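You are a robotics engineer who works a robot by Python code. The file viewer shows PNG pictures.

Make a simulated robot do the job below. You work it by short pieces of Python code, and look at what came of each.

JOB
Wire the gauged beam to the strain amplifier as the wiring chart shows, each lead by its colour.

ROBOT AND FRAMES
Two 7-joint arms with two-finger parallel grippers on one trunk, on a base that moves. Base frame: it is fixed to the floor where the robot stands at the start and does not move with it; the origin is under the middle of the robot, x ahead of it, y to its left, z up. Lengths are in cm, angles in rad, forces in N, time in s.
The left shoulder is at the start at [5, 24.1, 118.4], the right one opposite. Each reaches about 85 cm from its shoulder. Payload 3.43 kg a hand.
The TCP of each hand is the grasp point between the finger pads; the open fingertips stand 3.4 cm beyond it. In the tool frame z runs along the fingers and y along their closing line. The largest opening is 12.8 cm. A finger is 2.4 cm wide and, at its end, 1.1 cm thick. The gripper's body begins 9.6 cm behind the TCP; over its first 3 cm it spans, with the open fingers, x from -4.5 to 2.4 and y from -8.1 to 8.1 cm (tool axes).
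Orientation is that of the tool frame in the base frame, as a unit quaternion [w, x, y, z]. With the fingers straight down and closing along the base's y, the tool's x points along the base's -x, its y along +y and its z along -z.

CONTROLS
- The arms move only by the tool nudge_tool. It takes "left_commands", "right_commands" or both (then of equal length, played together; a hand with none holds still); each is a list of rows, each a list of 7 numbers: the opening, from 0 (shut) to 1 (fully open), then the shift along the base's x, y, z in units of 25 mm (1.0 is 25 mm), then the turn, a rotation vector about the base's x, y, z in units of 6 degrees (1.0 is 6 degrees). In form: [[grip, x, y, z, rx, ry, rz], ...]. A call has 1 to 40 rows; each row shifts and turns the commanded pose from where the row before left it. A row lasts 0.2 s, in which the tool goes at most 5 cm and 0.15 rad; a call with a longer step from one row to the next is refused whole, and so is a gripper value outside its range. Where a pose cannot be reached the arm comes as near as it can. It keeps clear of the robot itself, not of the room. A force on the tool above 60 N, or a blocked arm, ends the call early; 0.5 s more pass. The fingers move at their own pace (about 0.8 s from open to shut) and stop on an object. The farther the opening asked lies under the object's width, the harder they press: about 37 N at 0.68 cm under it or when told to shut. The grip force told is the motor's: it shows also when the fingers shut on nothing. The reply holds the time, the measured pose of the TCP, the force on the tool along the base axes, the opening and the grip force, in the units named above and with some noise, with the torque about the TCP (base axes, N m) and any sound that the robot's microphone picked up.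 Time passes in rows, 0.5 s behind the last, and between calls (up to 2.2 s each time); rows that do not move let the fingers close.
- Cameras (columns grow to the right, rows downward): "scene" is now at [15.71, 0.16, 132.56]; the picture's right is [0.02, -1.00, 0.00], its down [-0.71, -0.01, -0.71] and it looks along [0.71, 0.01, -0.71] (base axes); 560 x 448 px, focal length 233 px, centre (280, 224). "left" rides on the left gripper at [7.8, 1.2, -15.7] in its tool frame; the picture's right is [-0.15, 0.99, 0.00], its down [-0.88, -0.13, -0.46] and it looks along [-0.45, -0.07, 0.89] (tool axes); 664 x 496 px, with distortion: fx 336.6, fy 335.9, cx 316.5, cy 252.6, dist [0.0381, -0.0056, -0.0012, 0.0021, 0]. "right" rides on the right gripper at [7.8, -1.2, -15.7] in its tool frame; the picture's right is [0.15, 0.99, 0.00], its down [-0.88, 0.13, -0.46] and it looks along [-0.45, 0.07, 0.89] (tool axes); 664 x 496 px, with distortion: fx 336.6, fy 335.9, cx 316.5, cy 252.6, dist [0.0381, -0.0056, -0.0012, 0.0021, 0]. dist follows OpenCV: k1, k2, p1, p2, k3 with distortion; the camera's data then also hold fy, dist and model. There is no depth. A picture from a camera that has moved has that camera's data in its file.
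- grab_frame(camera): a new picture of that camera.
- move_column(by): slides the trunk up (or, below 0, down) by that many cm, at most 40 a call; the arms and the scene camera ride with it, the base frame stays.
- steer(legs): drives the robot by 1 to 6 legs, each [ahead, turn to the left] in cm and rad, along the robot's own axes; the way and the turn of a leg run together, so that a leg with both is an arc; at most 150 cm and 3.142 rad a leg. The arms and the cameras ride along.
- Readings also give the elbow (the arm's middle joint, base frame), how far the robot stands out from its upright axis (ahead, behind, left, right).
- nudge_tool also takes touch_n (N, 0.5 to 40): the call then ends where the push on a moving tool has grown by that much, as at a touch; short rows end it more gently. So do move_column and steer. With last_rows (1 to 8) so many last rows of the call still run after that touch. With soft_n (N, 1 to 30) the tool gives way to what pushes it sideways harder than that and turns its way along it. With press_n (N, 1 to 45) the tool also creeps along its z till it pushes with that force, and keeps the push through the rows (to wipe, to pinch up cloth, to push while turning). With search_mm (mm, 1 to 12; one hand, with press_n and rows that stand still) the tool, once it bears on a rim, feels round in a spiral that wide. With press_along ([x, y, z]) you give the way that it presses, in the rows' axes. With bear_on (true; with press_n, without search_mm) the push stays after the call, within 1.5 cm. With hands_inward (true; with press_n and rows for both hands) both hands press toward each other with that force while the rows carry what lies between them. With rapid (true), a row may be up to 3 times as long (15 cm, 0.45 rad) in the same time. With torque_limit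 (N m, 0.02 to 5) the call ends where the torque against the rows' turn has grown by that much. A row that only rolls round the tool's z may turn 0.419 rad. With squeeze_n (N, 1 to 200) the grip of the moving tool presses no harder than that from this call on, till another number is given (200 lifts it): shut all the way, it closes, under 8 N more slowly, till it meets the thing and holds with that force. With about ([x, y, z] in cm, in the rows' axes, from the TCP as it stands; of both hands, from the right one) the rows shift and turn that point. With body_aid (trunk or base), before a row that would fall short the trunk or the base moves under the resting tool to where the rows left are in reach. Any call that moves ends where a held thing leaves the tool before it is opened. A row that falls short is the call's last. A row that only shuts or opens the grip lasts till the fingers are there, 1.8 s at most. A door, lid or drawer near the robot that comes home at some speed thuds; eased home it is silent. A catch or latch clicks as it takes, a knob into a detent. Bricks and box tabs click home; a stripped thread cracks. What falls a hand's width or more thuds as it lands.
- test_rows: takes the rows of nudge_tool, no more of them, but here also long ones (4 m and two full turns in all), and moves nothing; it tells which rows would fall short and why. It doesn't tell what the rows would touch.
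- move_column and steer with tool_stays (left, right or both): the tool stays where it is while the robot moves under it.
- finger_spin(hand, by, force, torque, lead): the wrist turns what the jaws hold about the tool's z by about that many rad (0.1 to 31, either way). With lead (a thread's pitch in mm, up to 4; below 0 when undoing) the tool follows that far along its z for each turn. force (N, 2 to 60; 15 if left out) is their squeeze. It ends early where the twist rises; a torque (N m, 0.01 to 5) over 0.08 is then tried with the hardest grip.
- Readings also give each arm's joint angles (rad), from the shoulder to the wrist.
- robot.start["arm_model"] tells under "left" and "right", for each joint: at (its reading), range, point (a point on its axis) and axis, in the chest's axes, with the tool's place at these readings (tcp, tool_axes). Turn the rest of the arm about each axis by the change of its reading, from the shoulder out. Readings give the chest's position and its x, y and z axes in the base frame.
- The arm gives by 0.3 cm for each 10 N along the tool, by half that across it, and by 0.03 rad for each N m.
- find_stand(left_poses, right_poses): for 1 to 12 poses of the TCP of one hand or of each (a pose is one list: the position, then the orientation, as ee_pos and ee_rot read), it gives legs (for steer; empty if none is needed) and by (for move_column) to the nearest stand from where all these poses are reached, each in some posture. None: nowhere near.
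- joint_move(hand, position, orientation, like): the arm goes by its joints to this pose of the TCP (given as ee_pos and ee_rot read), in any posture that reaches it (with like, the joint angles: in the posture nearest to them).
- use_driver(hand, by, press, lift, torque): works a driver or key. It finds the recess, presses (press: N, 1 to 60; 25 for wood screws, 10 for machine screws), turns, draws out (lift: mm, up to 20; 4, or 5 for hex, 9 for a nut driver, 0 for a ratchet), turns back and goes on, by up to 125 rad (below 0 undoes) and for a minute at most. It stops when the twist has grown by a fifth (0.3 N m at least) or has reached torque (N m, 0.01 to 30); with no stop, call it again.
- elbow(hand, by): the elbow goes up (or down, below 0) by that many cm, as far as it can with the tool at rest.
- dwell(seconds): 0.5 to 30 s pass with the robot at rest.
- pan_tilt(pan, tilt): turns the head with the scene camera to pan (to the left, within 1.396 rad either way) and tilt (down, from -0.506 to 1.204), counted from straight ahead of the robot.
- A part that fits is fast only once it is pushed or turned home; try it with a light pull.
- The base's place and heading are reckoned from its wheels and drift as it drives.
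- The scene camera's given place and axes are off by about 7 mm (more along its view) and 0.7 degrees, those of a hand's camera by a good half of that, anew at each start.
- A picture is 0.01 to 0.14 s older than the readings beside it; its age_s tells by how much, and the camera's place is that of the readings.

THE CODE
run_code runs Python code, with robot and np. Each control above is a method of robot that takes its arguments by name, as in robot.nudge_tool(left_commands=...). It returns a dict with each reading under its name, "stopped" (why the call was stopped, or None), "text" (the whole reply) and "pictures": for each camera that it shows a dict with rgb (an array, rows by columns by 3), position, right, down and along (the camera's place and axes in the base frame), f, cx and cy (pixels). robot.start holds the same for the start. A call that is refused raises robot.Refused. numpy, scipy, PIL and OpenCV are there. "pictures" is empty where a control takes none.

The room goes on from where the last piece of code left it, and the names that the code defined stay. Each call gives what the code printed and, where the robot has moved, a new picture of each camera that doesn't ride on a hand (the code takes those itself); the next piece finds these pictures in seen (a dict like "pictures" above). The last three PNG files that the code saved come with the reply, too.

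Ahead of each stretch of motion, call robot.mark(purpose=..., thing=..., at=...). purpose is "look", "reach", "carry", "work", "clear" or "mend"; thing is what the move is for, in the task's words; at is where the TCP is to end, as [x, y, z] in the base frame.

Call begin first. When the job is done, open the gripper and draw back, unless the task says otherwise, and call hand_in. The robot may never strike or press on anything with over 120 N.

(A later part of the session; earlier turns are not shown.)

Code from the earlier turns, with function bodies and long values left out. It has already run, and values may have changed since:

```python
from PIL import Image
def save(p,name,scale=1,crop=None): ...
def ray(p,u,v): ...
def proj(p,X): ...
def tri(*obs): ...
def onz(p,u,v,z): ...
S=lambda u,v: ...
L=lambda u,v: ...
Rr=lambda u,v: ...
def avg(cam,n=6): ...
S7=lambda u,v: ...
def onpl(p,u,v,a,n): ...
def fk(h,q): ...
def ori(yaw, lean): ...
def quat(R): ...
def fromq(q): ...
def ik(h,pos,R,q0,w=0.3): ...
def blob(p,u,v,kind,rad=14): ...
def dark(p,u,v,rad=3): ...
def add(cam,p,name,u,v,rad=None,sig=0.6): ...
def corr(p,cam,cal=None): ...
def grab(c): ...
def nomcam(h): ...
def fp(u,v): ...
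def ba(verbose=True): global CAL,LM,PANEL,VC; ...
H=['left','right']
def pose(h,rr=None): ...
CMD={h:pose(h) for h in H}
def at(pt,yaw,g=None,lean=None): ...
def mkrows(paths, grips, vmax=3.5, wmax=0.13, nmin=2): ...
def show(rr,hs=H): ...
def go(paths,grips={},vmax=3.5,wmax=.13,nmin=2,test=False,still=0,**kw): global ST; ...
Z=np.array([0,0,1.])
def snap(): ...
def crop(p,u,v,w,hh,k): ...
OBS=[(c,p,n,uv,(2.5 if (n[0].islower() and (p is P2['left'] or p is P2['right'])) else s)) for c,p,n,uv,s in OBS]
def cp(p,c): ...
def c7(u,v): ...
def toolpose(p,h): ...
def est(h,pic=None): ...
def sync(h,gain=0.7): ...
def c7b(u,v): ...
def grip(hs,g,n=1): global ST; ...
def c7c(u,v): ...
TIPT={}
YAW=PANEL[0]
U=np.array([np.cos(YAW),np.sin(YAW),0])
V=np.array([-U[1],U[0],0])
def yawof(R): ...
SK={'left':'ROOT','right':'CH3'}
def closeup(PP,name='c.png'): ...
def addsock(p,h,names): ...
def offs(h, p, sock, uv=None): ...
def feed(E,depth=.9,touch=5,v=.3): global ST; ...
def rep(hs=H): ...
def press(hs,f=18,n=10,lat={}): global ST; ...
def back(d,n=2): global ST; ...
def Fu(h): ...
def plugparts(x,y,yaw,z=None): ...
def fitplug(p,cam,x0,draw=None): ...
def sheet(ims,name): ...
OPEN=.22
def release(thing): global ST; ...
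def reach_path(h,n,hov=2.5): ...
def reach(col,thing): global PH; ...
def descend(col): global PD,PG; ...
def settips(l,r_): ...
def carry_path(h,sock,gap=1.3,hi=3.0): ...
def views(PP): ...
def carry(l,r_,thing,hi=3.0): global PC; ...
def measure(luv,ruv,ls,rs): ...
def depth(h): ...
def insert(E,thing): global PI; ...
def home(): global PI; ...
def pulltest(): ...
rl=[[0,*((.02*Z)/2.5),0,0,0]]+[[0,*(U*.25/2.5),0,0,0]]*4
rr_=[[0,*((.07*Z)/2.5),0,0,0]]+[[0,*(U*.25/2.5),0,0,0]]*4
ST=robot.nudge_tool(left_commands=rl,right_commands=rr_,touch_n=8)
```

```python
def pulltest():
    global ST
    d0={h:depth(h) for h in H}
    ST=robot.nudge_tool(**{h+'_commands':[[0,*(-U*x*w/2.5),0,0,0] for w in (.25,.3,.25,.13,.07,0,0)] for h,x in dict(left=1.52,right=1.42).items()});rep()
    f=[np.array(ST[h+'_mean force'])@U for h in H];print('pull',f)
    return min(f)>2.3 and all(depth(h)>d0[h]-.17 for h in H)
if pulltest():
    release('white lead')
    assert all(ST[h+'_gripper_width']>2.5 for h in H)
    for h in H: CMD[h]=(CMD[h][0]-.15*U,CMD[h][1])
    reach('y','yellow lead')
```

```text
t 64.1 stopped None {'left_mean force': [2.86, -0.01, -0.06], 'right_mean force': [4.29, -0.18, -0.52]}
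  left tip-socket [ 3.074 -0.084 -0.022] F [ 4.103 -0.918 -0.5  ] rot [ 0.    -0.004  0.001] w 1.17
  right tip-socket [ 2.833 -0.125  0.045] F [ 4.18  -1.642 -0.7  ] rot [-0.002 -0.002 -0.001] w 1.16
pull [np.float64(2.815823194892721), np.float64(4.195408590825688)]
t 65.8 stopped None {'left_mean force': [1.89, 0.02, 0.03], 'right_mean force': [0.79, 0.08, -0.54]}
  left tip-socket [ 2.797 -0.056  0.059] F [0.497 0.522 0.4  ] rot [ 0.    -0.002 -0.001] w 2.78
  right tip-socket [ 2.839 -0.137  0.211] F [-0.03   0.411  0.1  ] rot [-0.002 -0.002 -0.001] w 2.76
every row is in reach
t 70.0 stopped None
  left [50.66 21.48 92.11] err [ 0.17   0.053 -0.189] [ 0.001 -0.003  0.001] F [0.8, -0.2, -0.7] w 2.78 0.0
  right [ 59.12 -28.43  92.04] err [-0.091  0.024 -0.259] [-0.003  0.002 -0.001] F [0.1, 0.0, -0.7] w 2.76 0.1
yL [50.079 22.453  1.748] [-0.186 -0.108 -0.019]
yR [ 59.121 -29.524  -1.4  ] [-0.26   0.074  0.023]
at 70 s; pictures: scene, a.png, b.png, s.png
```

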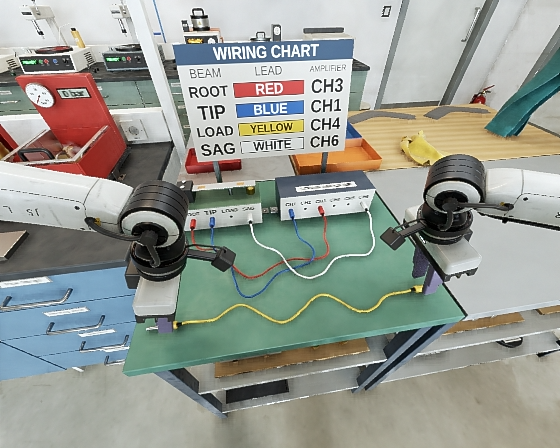

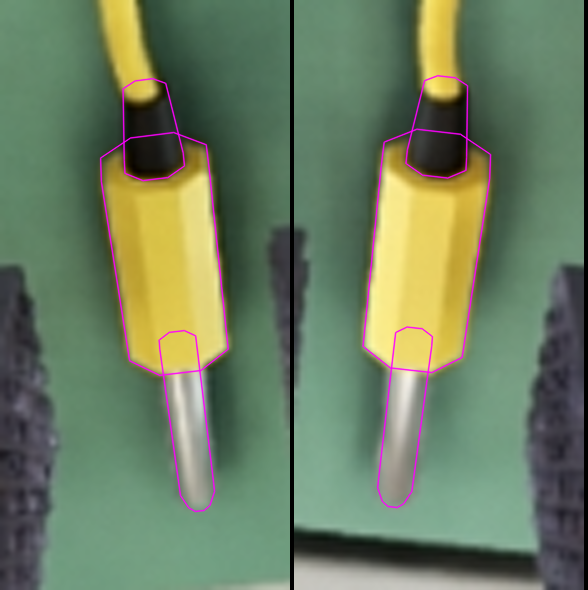

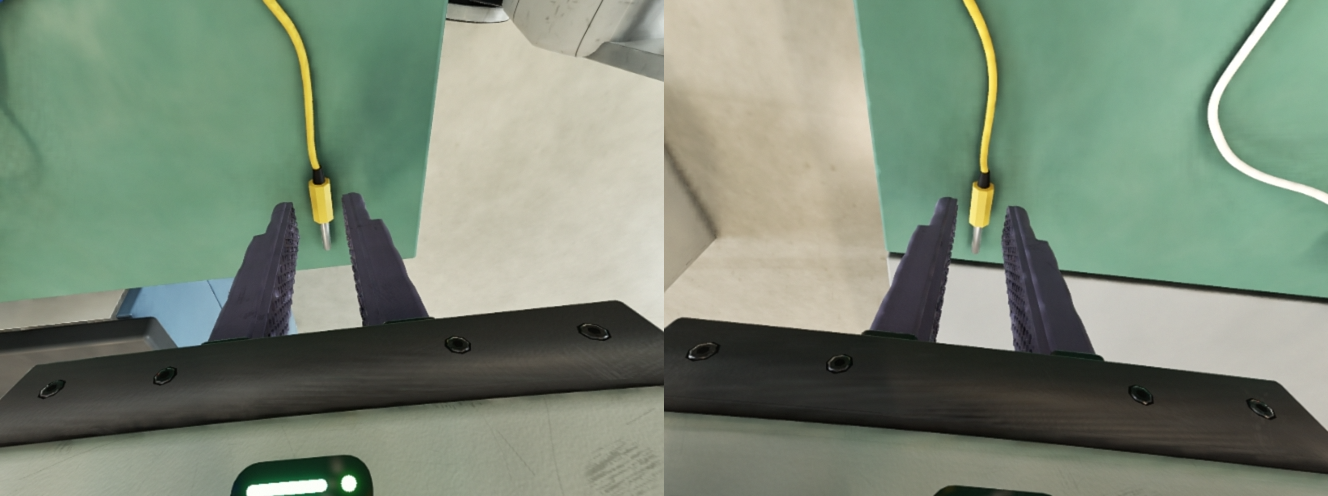

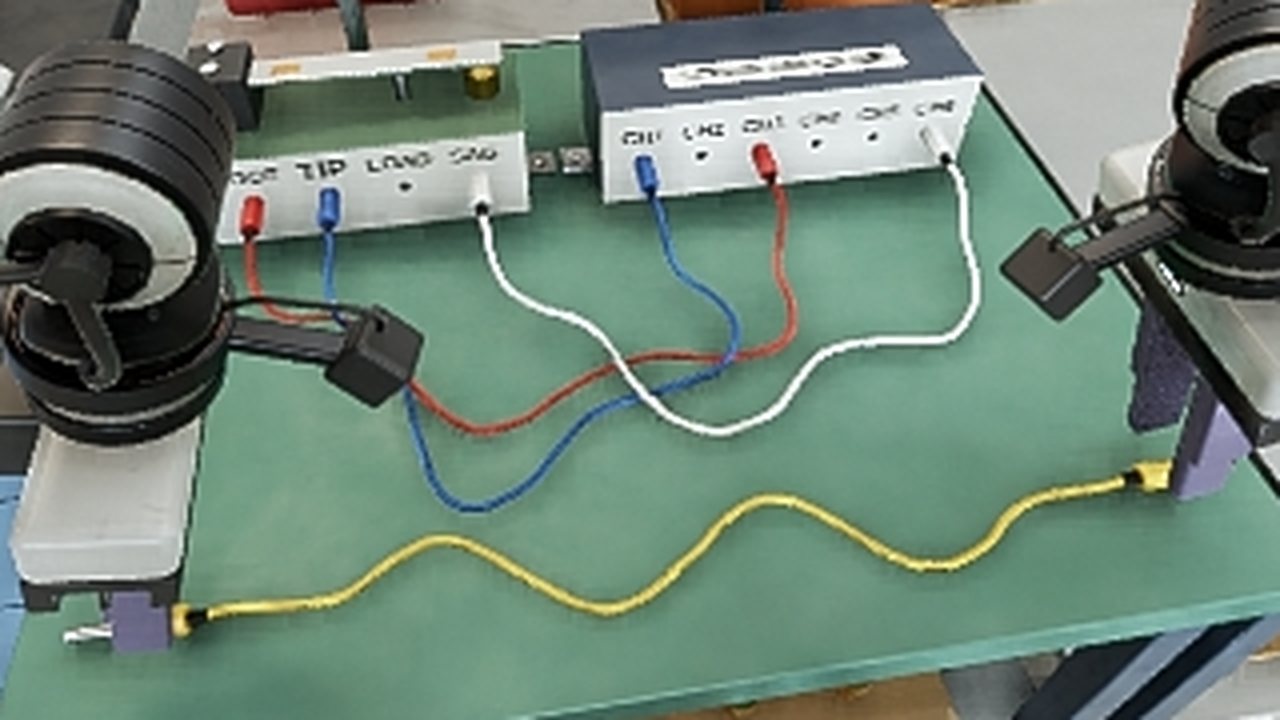

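```python
descend('y')
```

```text
t 71.7 stopped None
  left [50.59 21.3  89.92] err [ 0.185 -0.021  0.121] [0.002 0.001 0.001] F [1.8, -0.3, -0.2] w 2.78 0.1
  right [ 58.97 -28.4   89.76] err [-0.011 -0.071 -0.039] [ 0.007 -0.006  0.004] F [0.4, 0.1, 0.1] w 2.76 0.0
t 72.5 stopped None
  left [50.58 21.3  89.92] err [ 0.175 -0.021  0.121] [0.002 0.001 0.001] F [0.0, -0.6, -0.2] w 1.17 37.4
  right [ 58.97 -28.4   89.76] err [-0.011 -0.071 -0.039] [ 0.007 -0.006  0.004] F [0.2, 0.0, 0.3] w 1.18 37.0
left hgt 0.6642710331982045
right hgt 0.7179792021447184
at 73 s; pictures: scene, c.png
```

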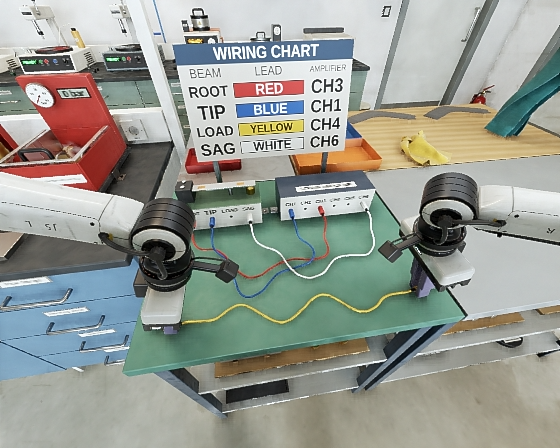

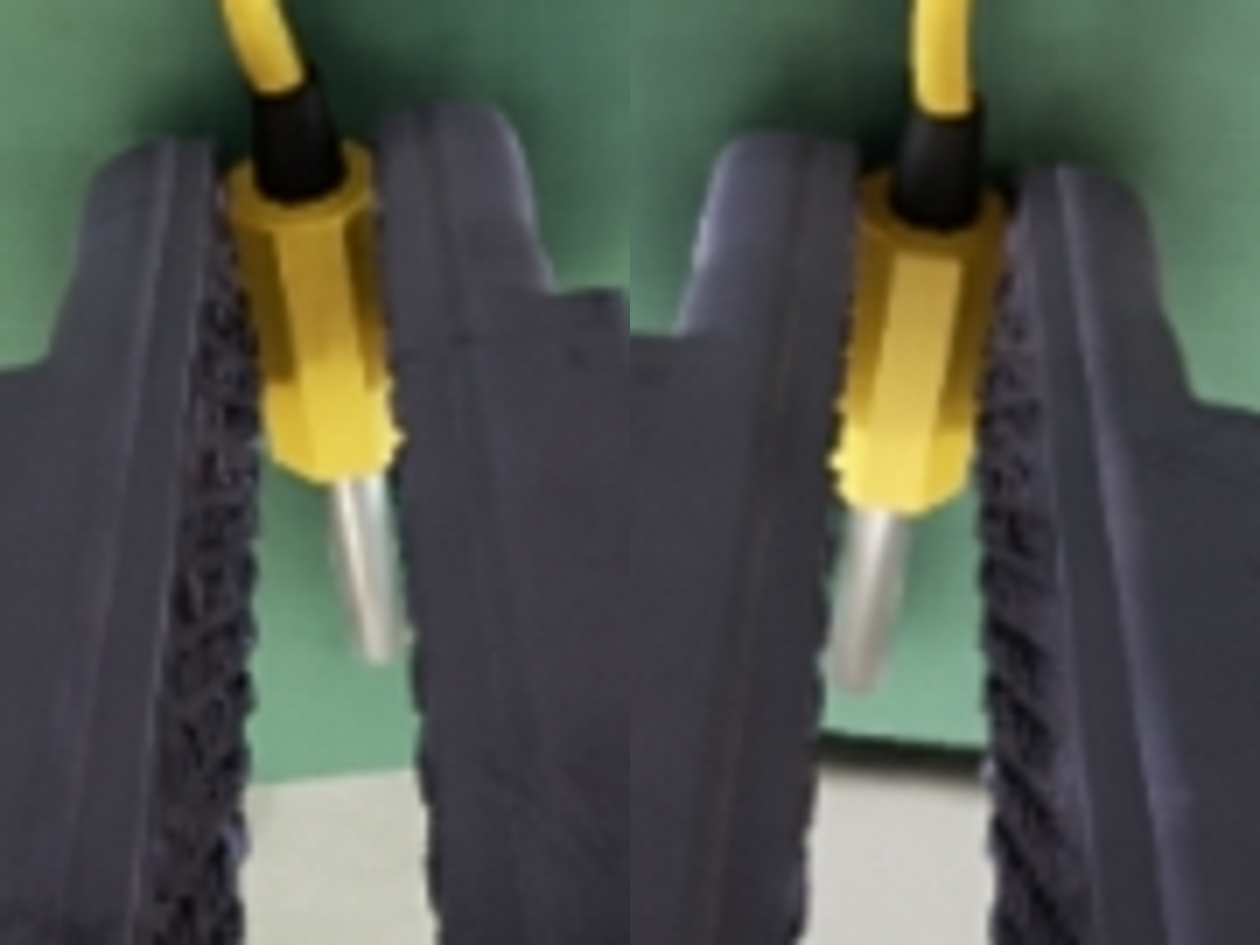

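```python
settips((383,657),(855,686))
BIAS={'left':.03*Z,'right':-.09*V+.08*Z}
carry('LOAD','CH4','yellow lead',hi=5.5)
```

```text
left [-4.597  0.03   4.376] 5.840382265719644
right [-4.573 -0.022  4.313] 5.8001685310506135
every row is in reach
t 76.8 stopped None
  left [71.74 13.84 92.78] err [ 0.164  0.15  -0.138] [ 0.001 -0.002 -0.005] F [1.3, 0.4, 0.0] w 1.17 36.8
  right [ 76.7  -14.89  92.98] err [0.092 0.052 0.065] [-0.001 -0.002 -0.003] F [-0.4, 0.0, -0.2] w 1.18 37.0
t 76.8 stopped None {}
  left tip-socket [-1.199 -0.003 -0.032] F [1.349 0.171 0.   ] rot [ 0.001 -0.002 -0.005] w 1.17
  right tip-socket [-1.22  -0.087  0.129] F [-0.394  0.069 -0.2  ] rot [-0.001 -0.002 -0.003] w 1.18
at 77 s; pictures: scene, c.png, b.png, s.png
```

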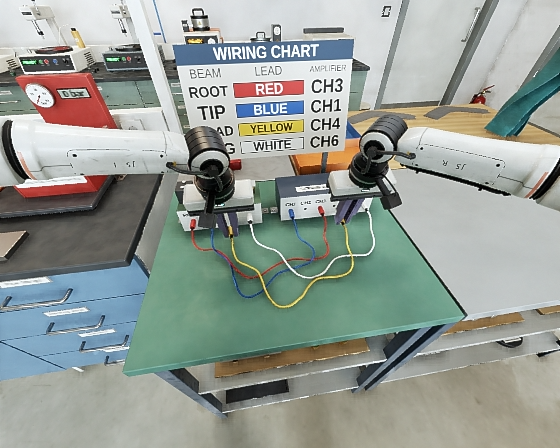

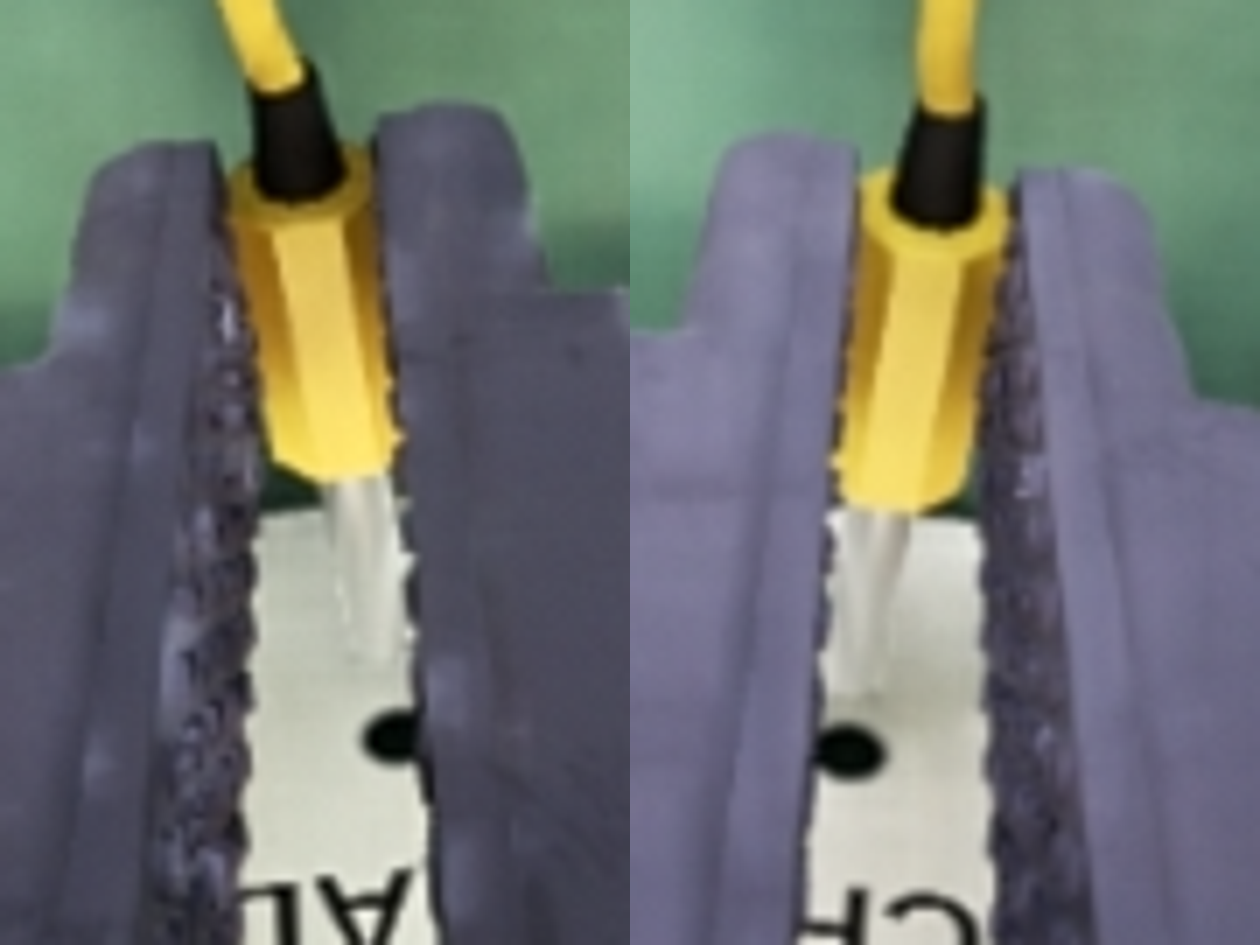

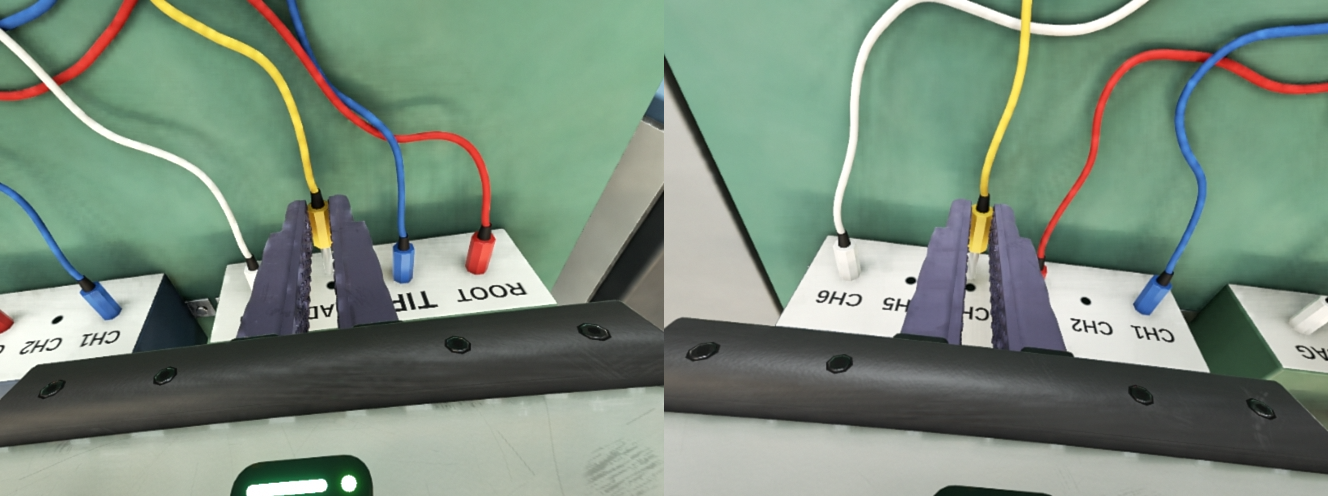

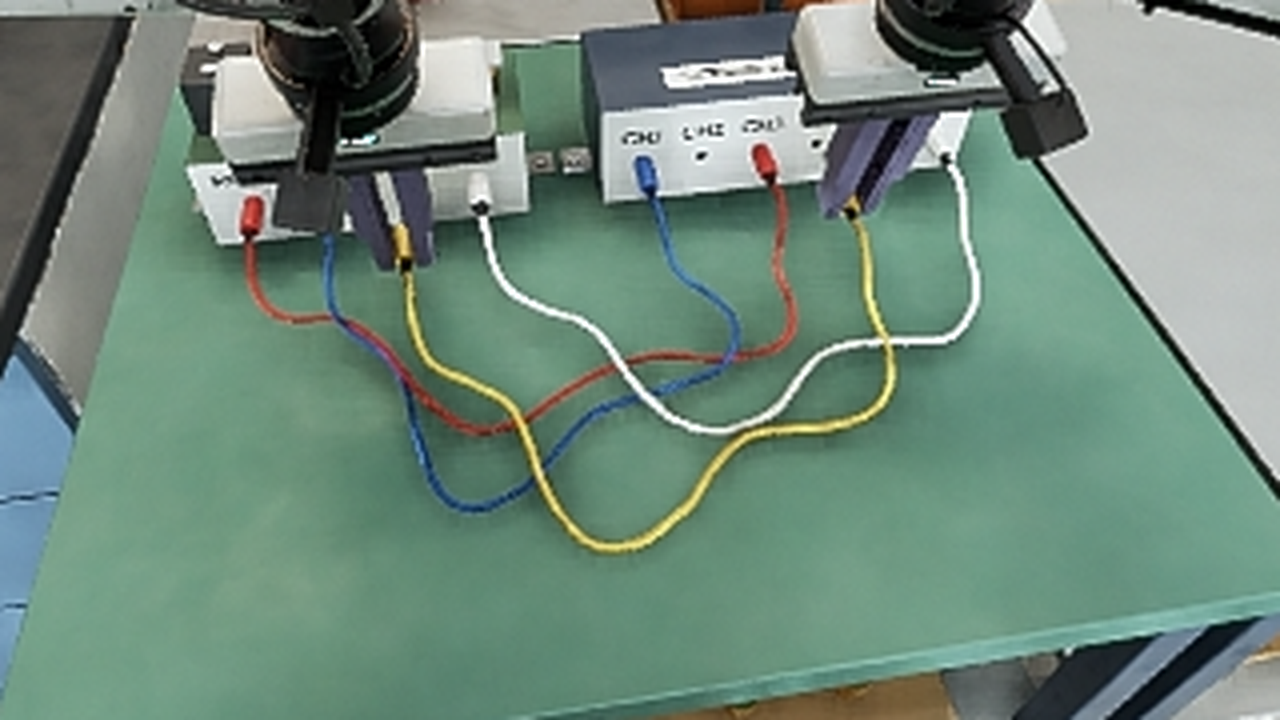

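```python
E=measure((396,737),(848,752),['CH2'],['CH5','CH2'])
```

```text
moved right CH5 [252.536 281.204] (np.float64(245.8833152354637), np.float64(281.1469851092255))
{'scene': array([-0.322, -0.3  , -0.38 ,  0.002, -0.005, -0.001]), 'left': array([-0.155,  0.434,  0.286, -0.002, -0.001, -0.002]), 'right': array([ 0.172,  0.105,  0.495, -0.005, -0.008,  0.007])}
tip [0.01  0.131] zplug 86.98257899784498 0.11308204616336835 panel [  0.174  79.775  11.099   4.977  79.745 -15.296   4.188  89.968  89.969] [0.002 0.043 0.125 0.011 0.05  0.112 0.009 0.082 0.082]
left [ 1.253 -0.005 -0.033] [1.183 0.    0.047]
right [ 1.365  0.048 -0.314] [ 1.202  0.111 -0.114]
at 77 s; pictures: none, as the robot has not moved
```

```python
OBS=[o for o in OBS if not(o[1] is PC['right'] and o[2]=='CH5')]
add('right',PC['right'],'CH5',246.5,281,rad=6,sig=.3)
ba(0)
for h,uv in [('left',c7c(396,737)),('right',c7c(848,752))]:
    p,R=est(h);e=LM[SK[h]]-p-R.apply(TIPT[h]);print(h,offs(h,PC[h],SK[h],uv),np.array([e@U,e@V,e[2]]))
```

```text
{'scene': array([-0.347, -0.265, -0.385,  0.002, -0.005, -0.001]), 'left': array([-0.156,  0.429,  0.301, -0.002, -0.   , -0.002]), 'right': array([ 0.179,  0.115,  0.52 , -0.005, -0.009,  0.007])}
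tip [0.013 0.125] zplug 86.95410925870661 0.11273655727002396 panel [  0.173  79.785  11.117   4.978  79.759 -15.281   4.196  89.945  89.945] [0.001 0.042 0.124 0.011 0.049 0.111 0.009 0.082 0.082]
left [ 1.266 -0.007 -0.053] [ 1.194 -0.002  0.025]
right [ 1.211  0.042 -0.189] [ 1.21   0.086 -0.137]
at 77 s; pictures: none, as the robot has not moved
```

```python
robot.mark(purpose="work",thing='yellow lead into LOAD and CH4',at=list(at(LM['LOAD']+2.95*U,YAW,TIPT['left'])[0]))
feed({'left':[1.23,0,.035],'right':[1.21,.04,-.1]},depth=1.1,touch=8,v=.35)
home()
```

```text
t 78.6 stopped None {}
  left tip-socket [ 0.953 -0.015  0.157] F [-2.202  0.181  0.9  ] rot [ 0.004  0.002 -0.   ] w 1.17
  right tip-socket [1.037 0.024 0.033] F [-1.405  1.26   0.   ] rot [-0.003  0.008 -0.001] w 1.18
t 81.7 stopped None {'left_mean force': [-13.58, -0.62, 0.32], 'right_mean force': [-12.27, -2.12, 1.55], 'heard': 'snap, snap'}
  left tip-socket [ 2.934 -0.058  0.101] F [-20.102   2.894   0.6  ] rot [ 0.002  0.028 -0.002] w 1.17
  right tip-socket [ 2.964 -0.074  0.031] F [-21.439  -0.121   1.2  ] rot [-0.012  0.028 -0.004] w 1.18
at 82 s; pictures: scene, c.png, b.png, s.png
```

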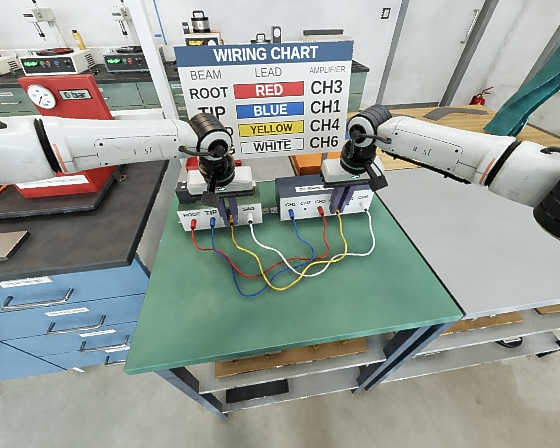

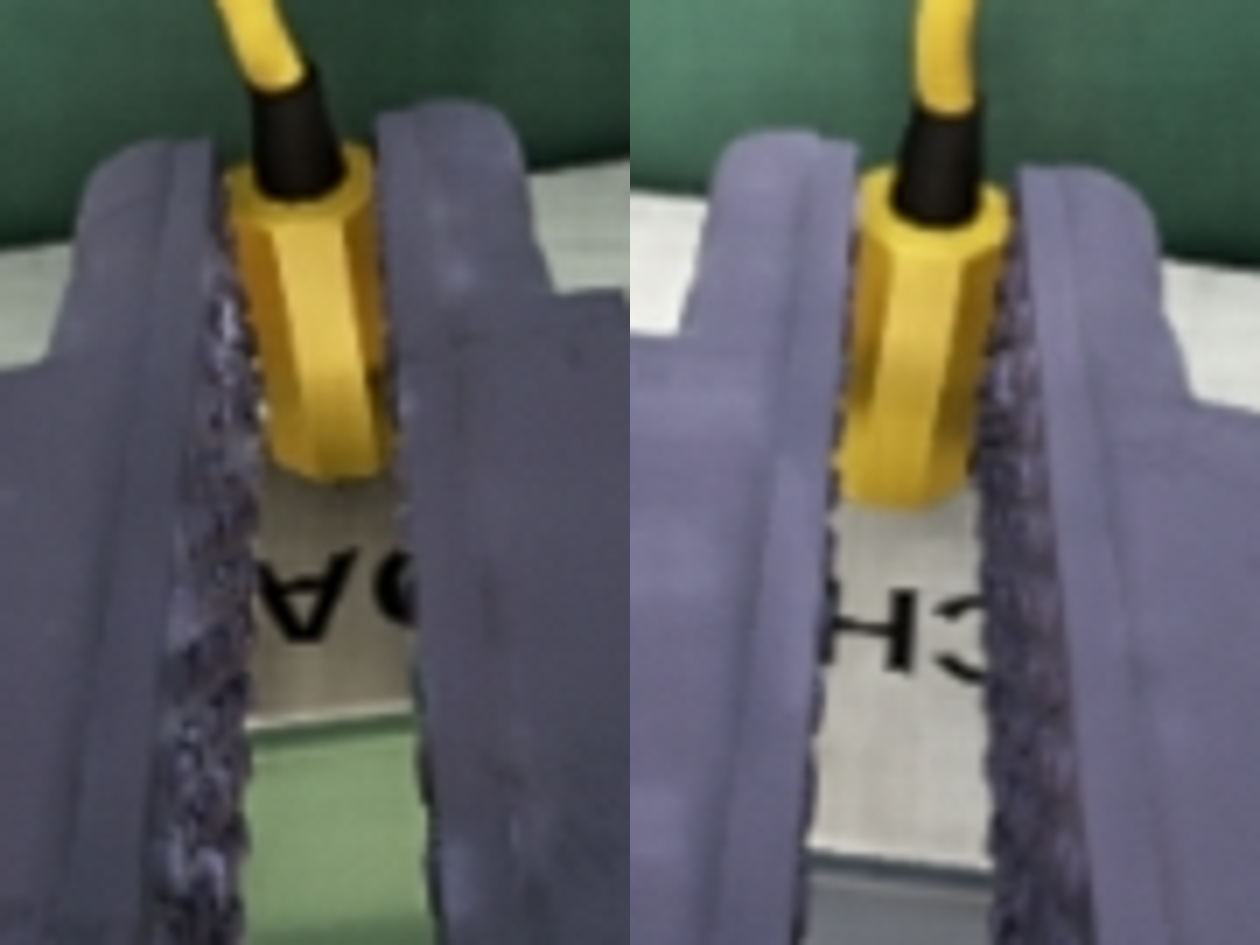

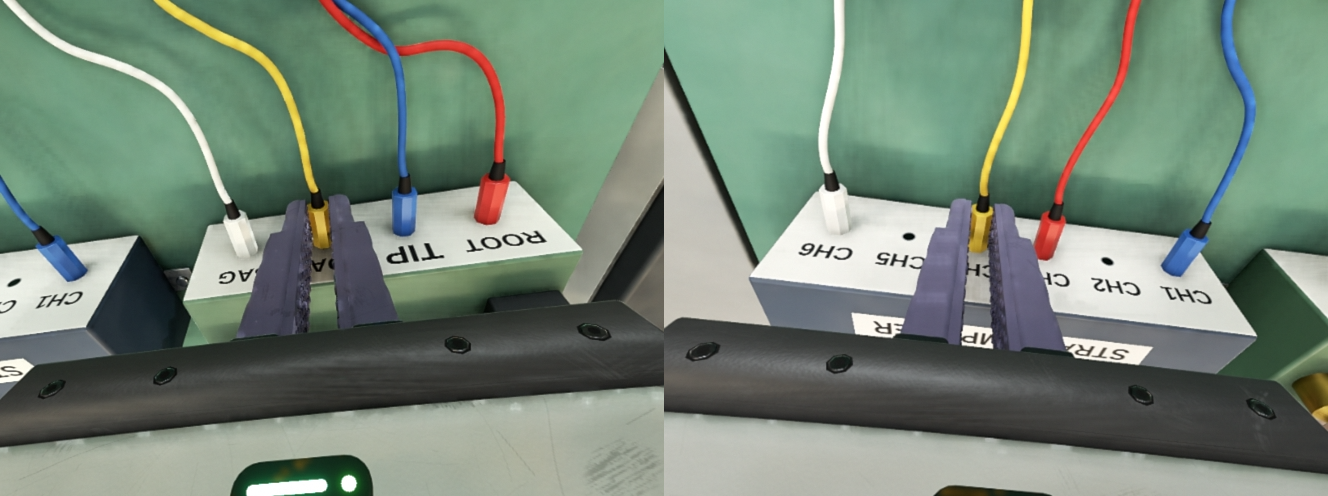

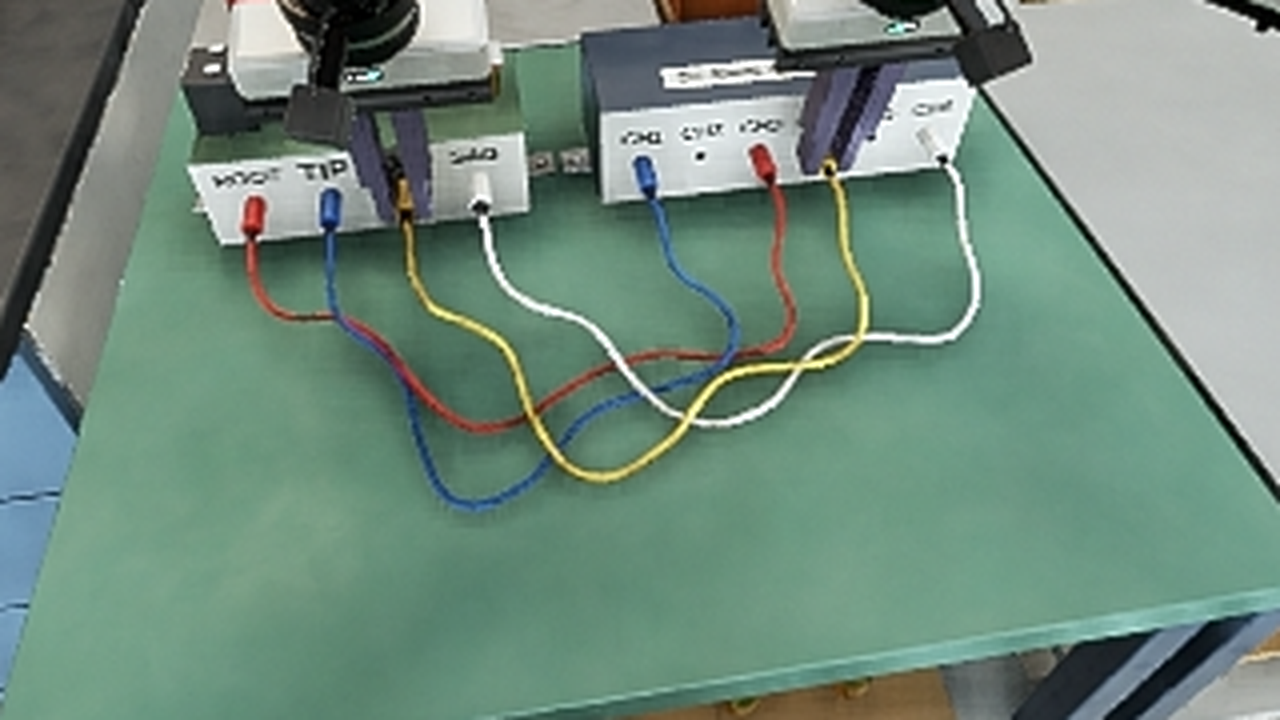

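```python
def withdraw():
    global PF,PR
    release('yellow lead')
    assert all(ST[h+'_gripper_width']>2.5 for h in H)
    PR=snap()
    paths={h:[(CMD[h][0]+3.5*Z-U,CMD[h][1]),(CMD[h][0]+13*Z-14*U+V*s,CMD[h][1])] for h,s in [('left',14),('right',-9)]}
    robot.mark(purpose="clear",thing='yellow lead',at=list(paths['left'][-1][0]))
    g=lambda t: OPEN if t<.45 else .6
    go(paths,{'left':g,'right':g},vmax=2.8)
    PF=snap();save(PF['scene'],'s.png',4,(140,30,420,320))
    Image.fromarray(np.vstack([crop(PR['left'],180,150,400,150,3),crop(PR['right'],140,150,420,150,3)[:,:1200]])).save('c.png')
    Image.fromarray(np.hstack([PF['left']['rgb'],PF['right']['rgb']])).save('b.png')
if pulltest(): withdraw()
```

```text
t 83.2 stopped None {'left_mean force': [3.67, -0.61, -2.27], 'right_mean force': [3.23, 0.87, -0.83]}
  left tip-socket [2.927 0.    0.133] F [ 3.135 -0.648 -1.8  ] rot [ 0.002  0.    -0.002] w 1.17
  right tip-socket [ 2.941 -0.104  0.067] F [ 4.176  0.084 -0.5  ] rot [ 0.     0.    -0.003] w 1.18
pull [np.float64(3.5107934225525805), np.float64(3.3314031842182317)]
t 84.8 stopped None {'left_mean force': [-0.11, 0.06, 0.31], 'right_mean force': [0.07, -0.13, 0.11]}
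  left tip-socket [2.945 0.008 0.118] F [-0.625 -0.094  0.3  ] rot [ 0.002  0.002 -0.   ] w 2.77
  right tip-socket [ 2.976 -0.101  0.071] F [0.437 1.345 0.8  ] rot [ 0.     0.    -0.003] w 2.79
t 88.1 stopped None
  left [ 59.34  25.6  106.06] err [-0.222 -0.206  0.05 ] [-0.003  0.001 -0.001] F [-0.3, 0.6, 0.3] w 7.7 0.2
  right [ 68.16 -25.59 105.8 ] err [-0.403 -0.113 -0.099] [0.004 0.    0.001] F [-0.4, 0.0, 0.4] w 7.64 0.1
at 88 s; pictures: scene, s.png, c.png, b.png
```

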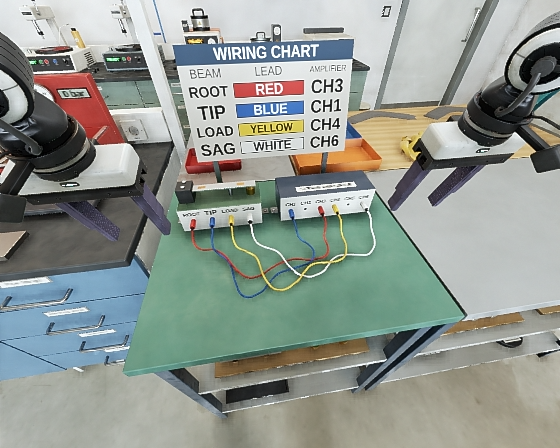

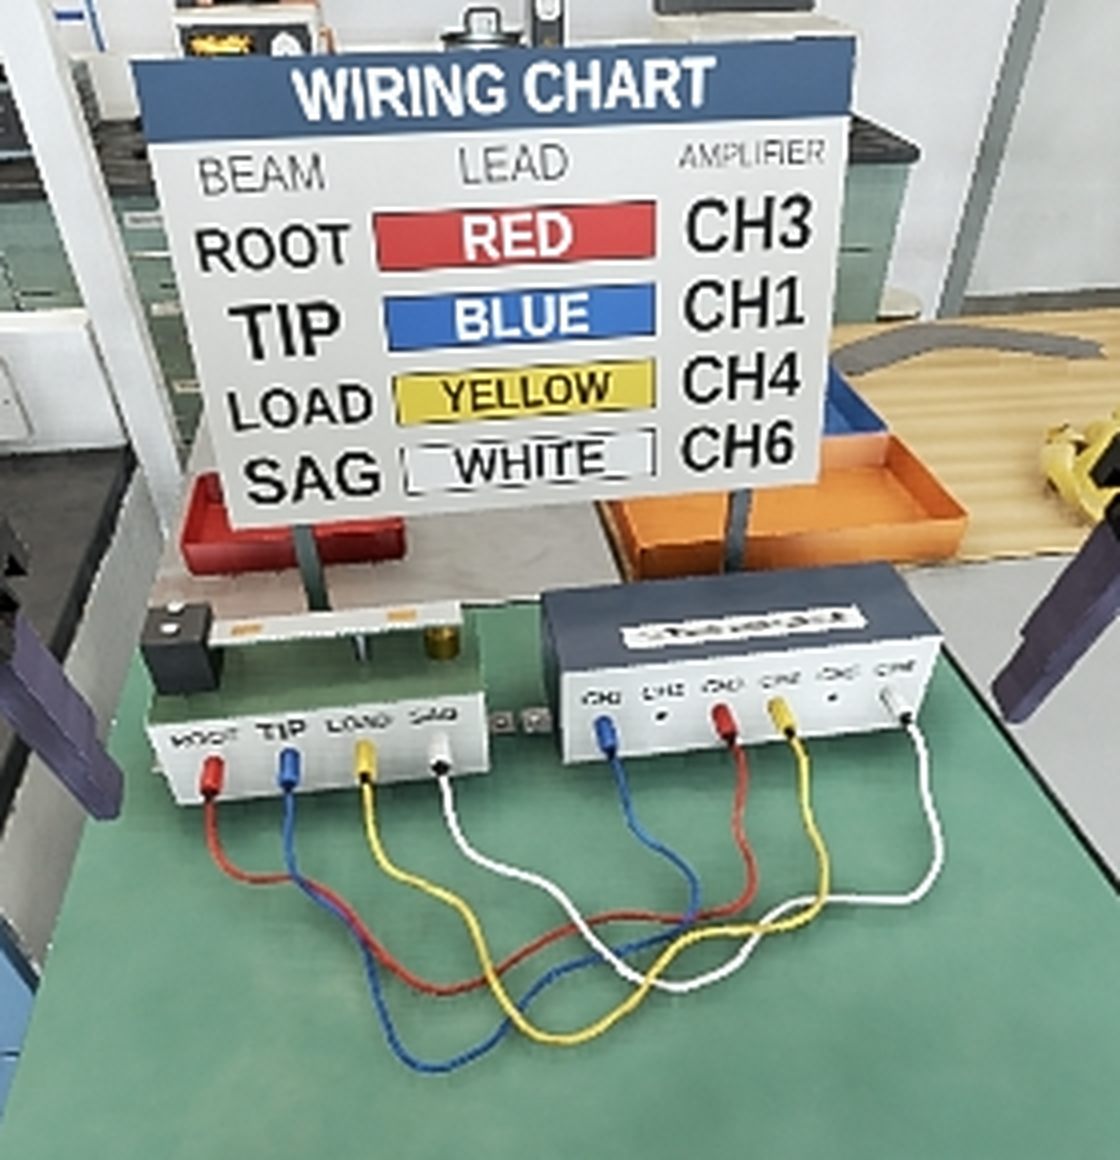

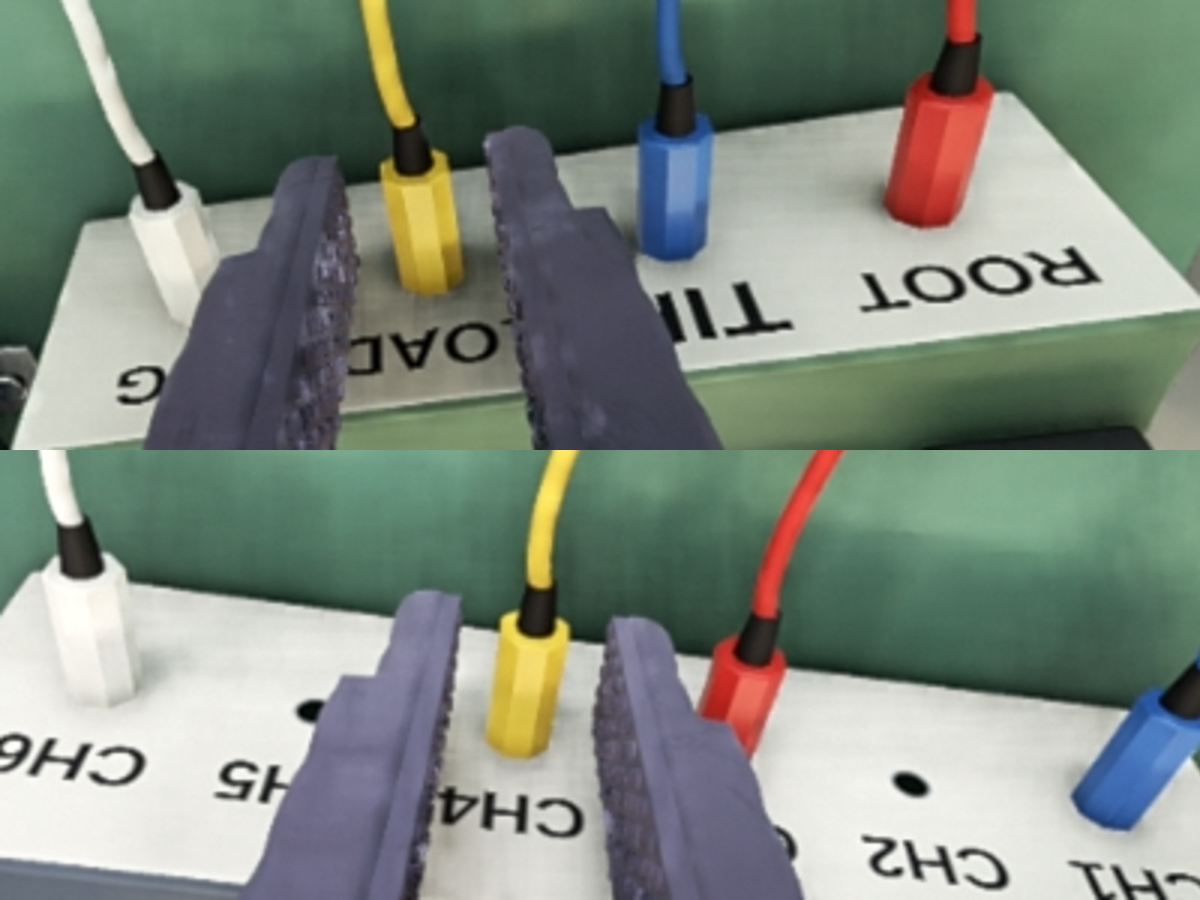

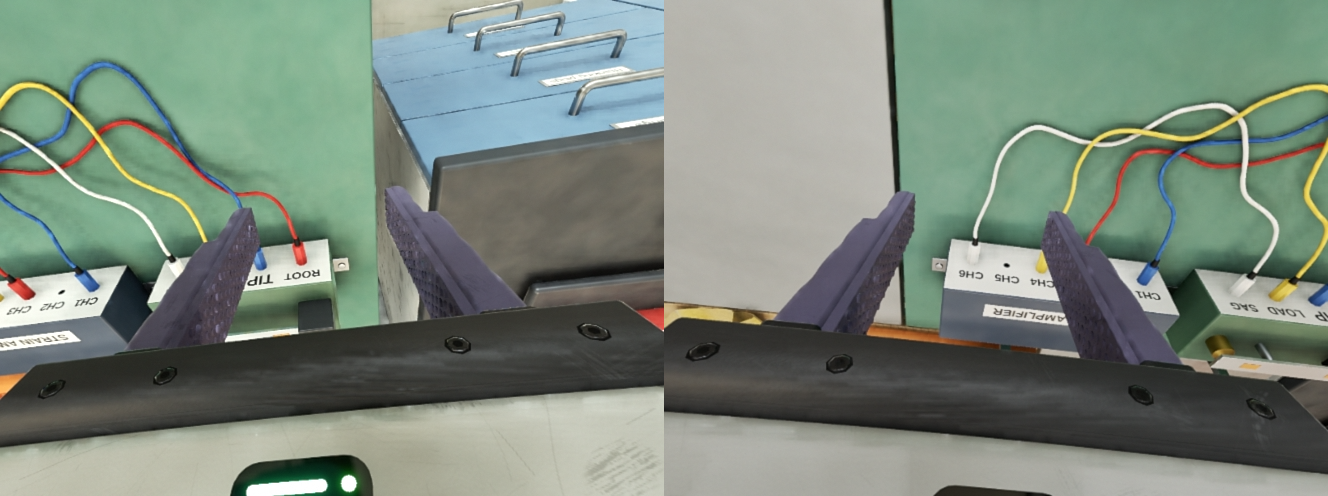

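Request:
hand_in()

```text
Handed in.
```

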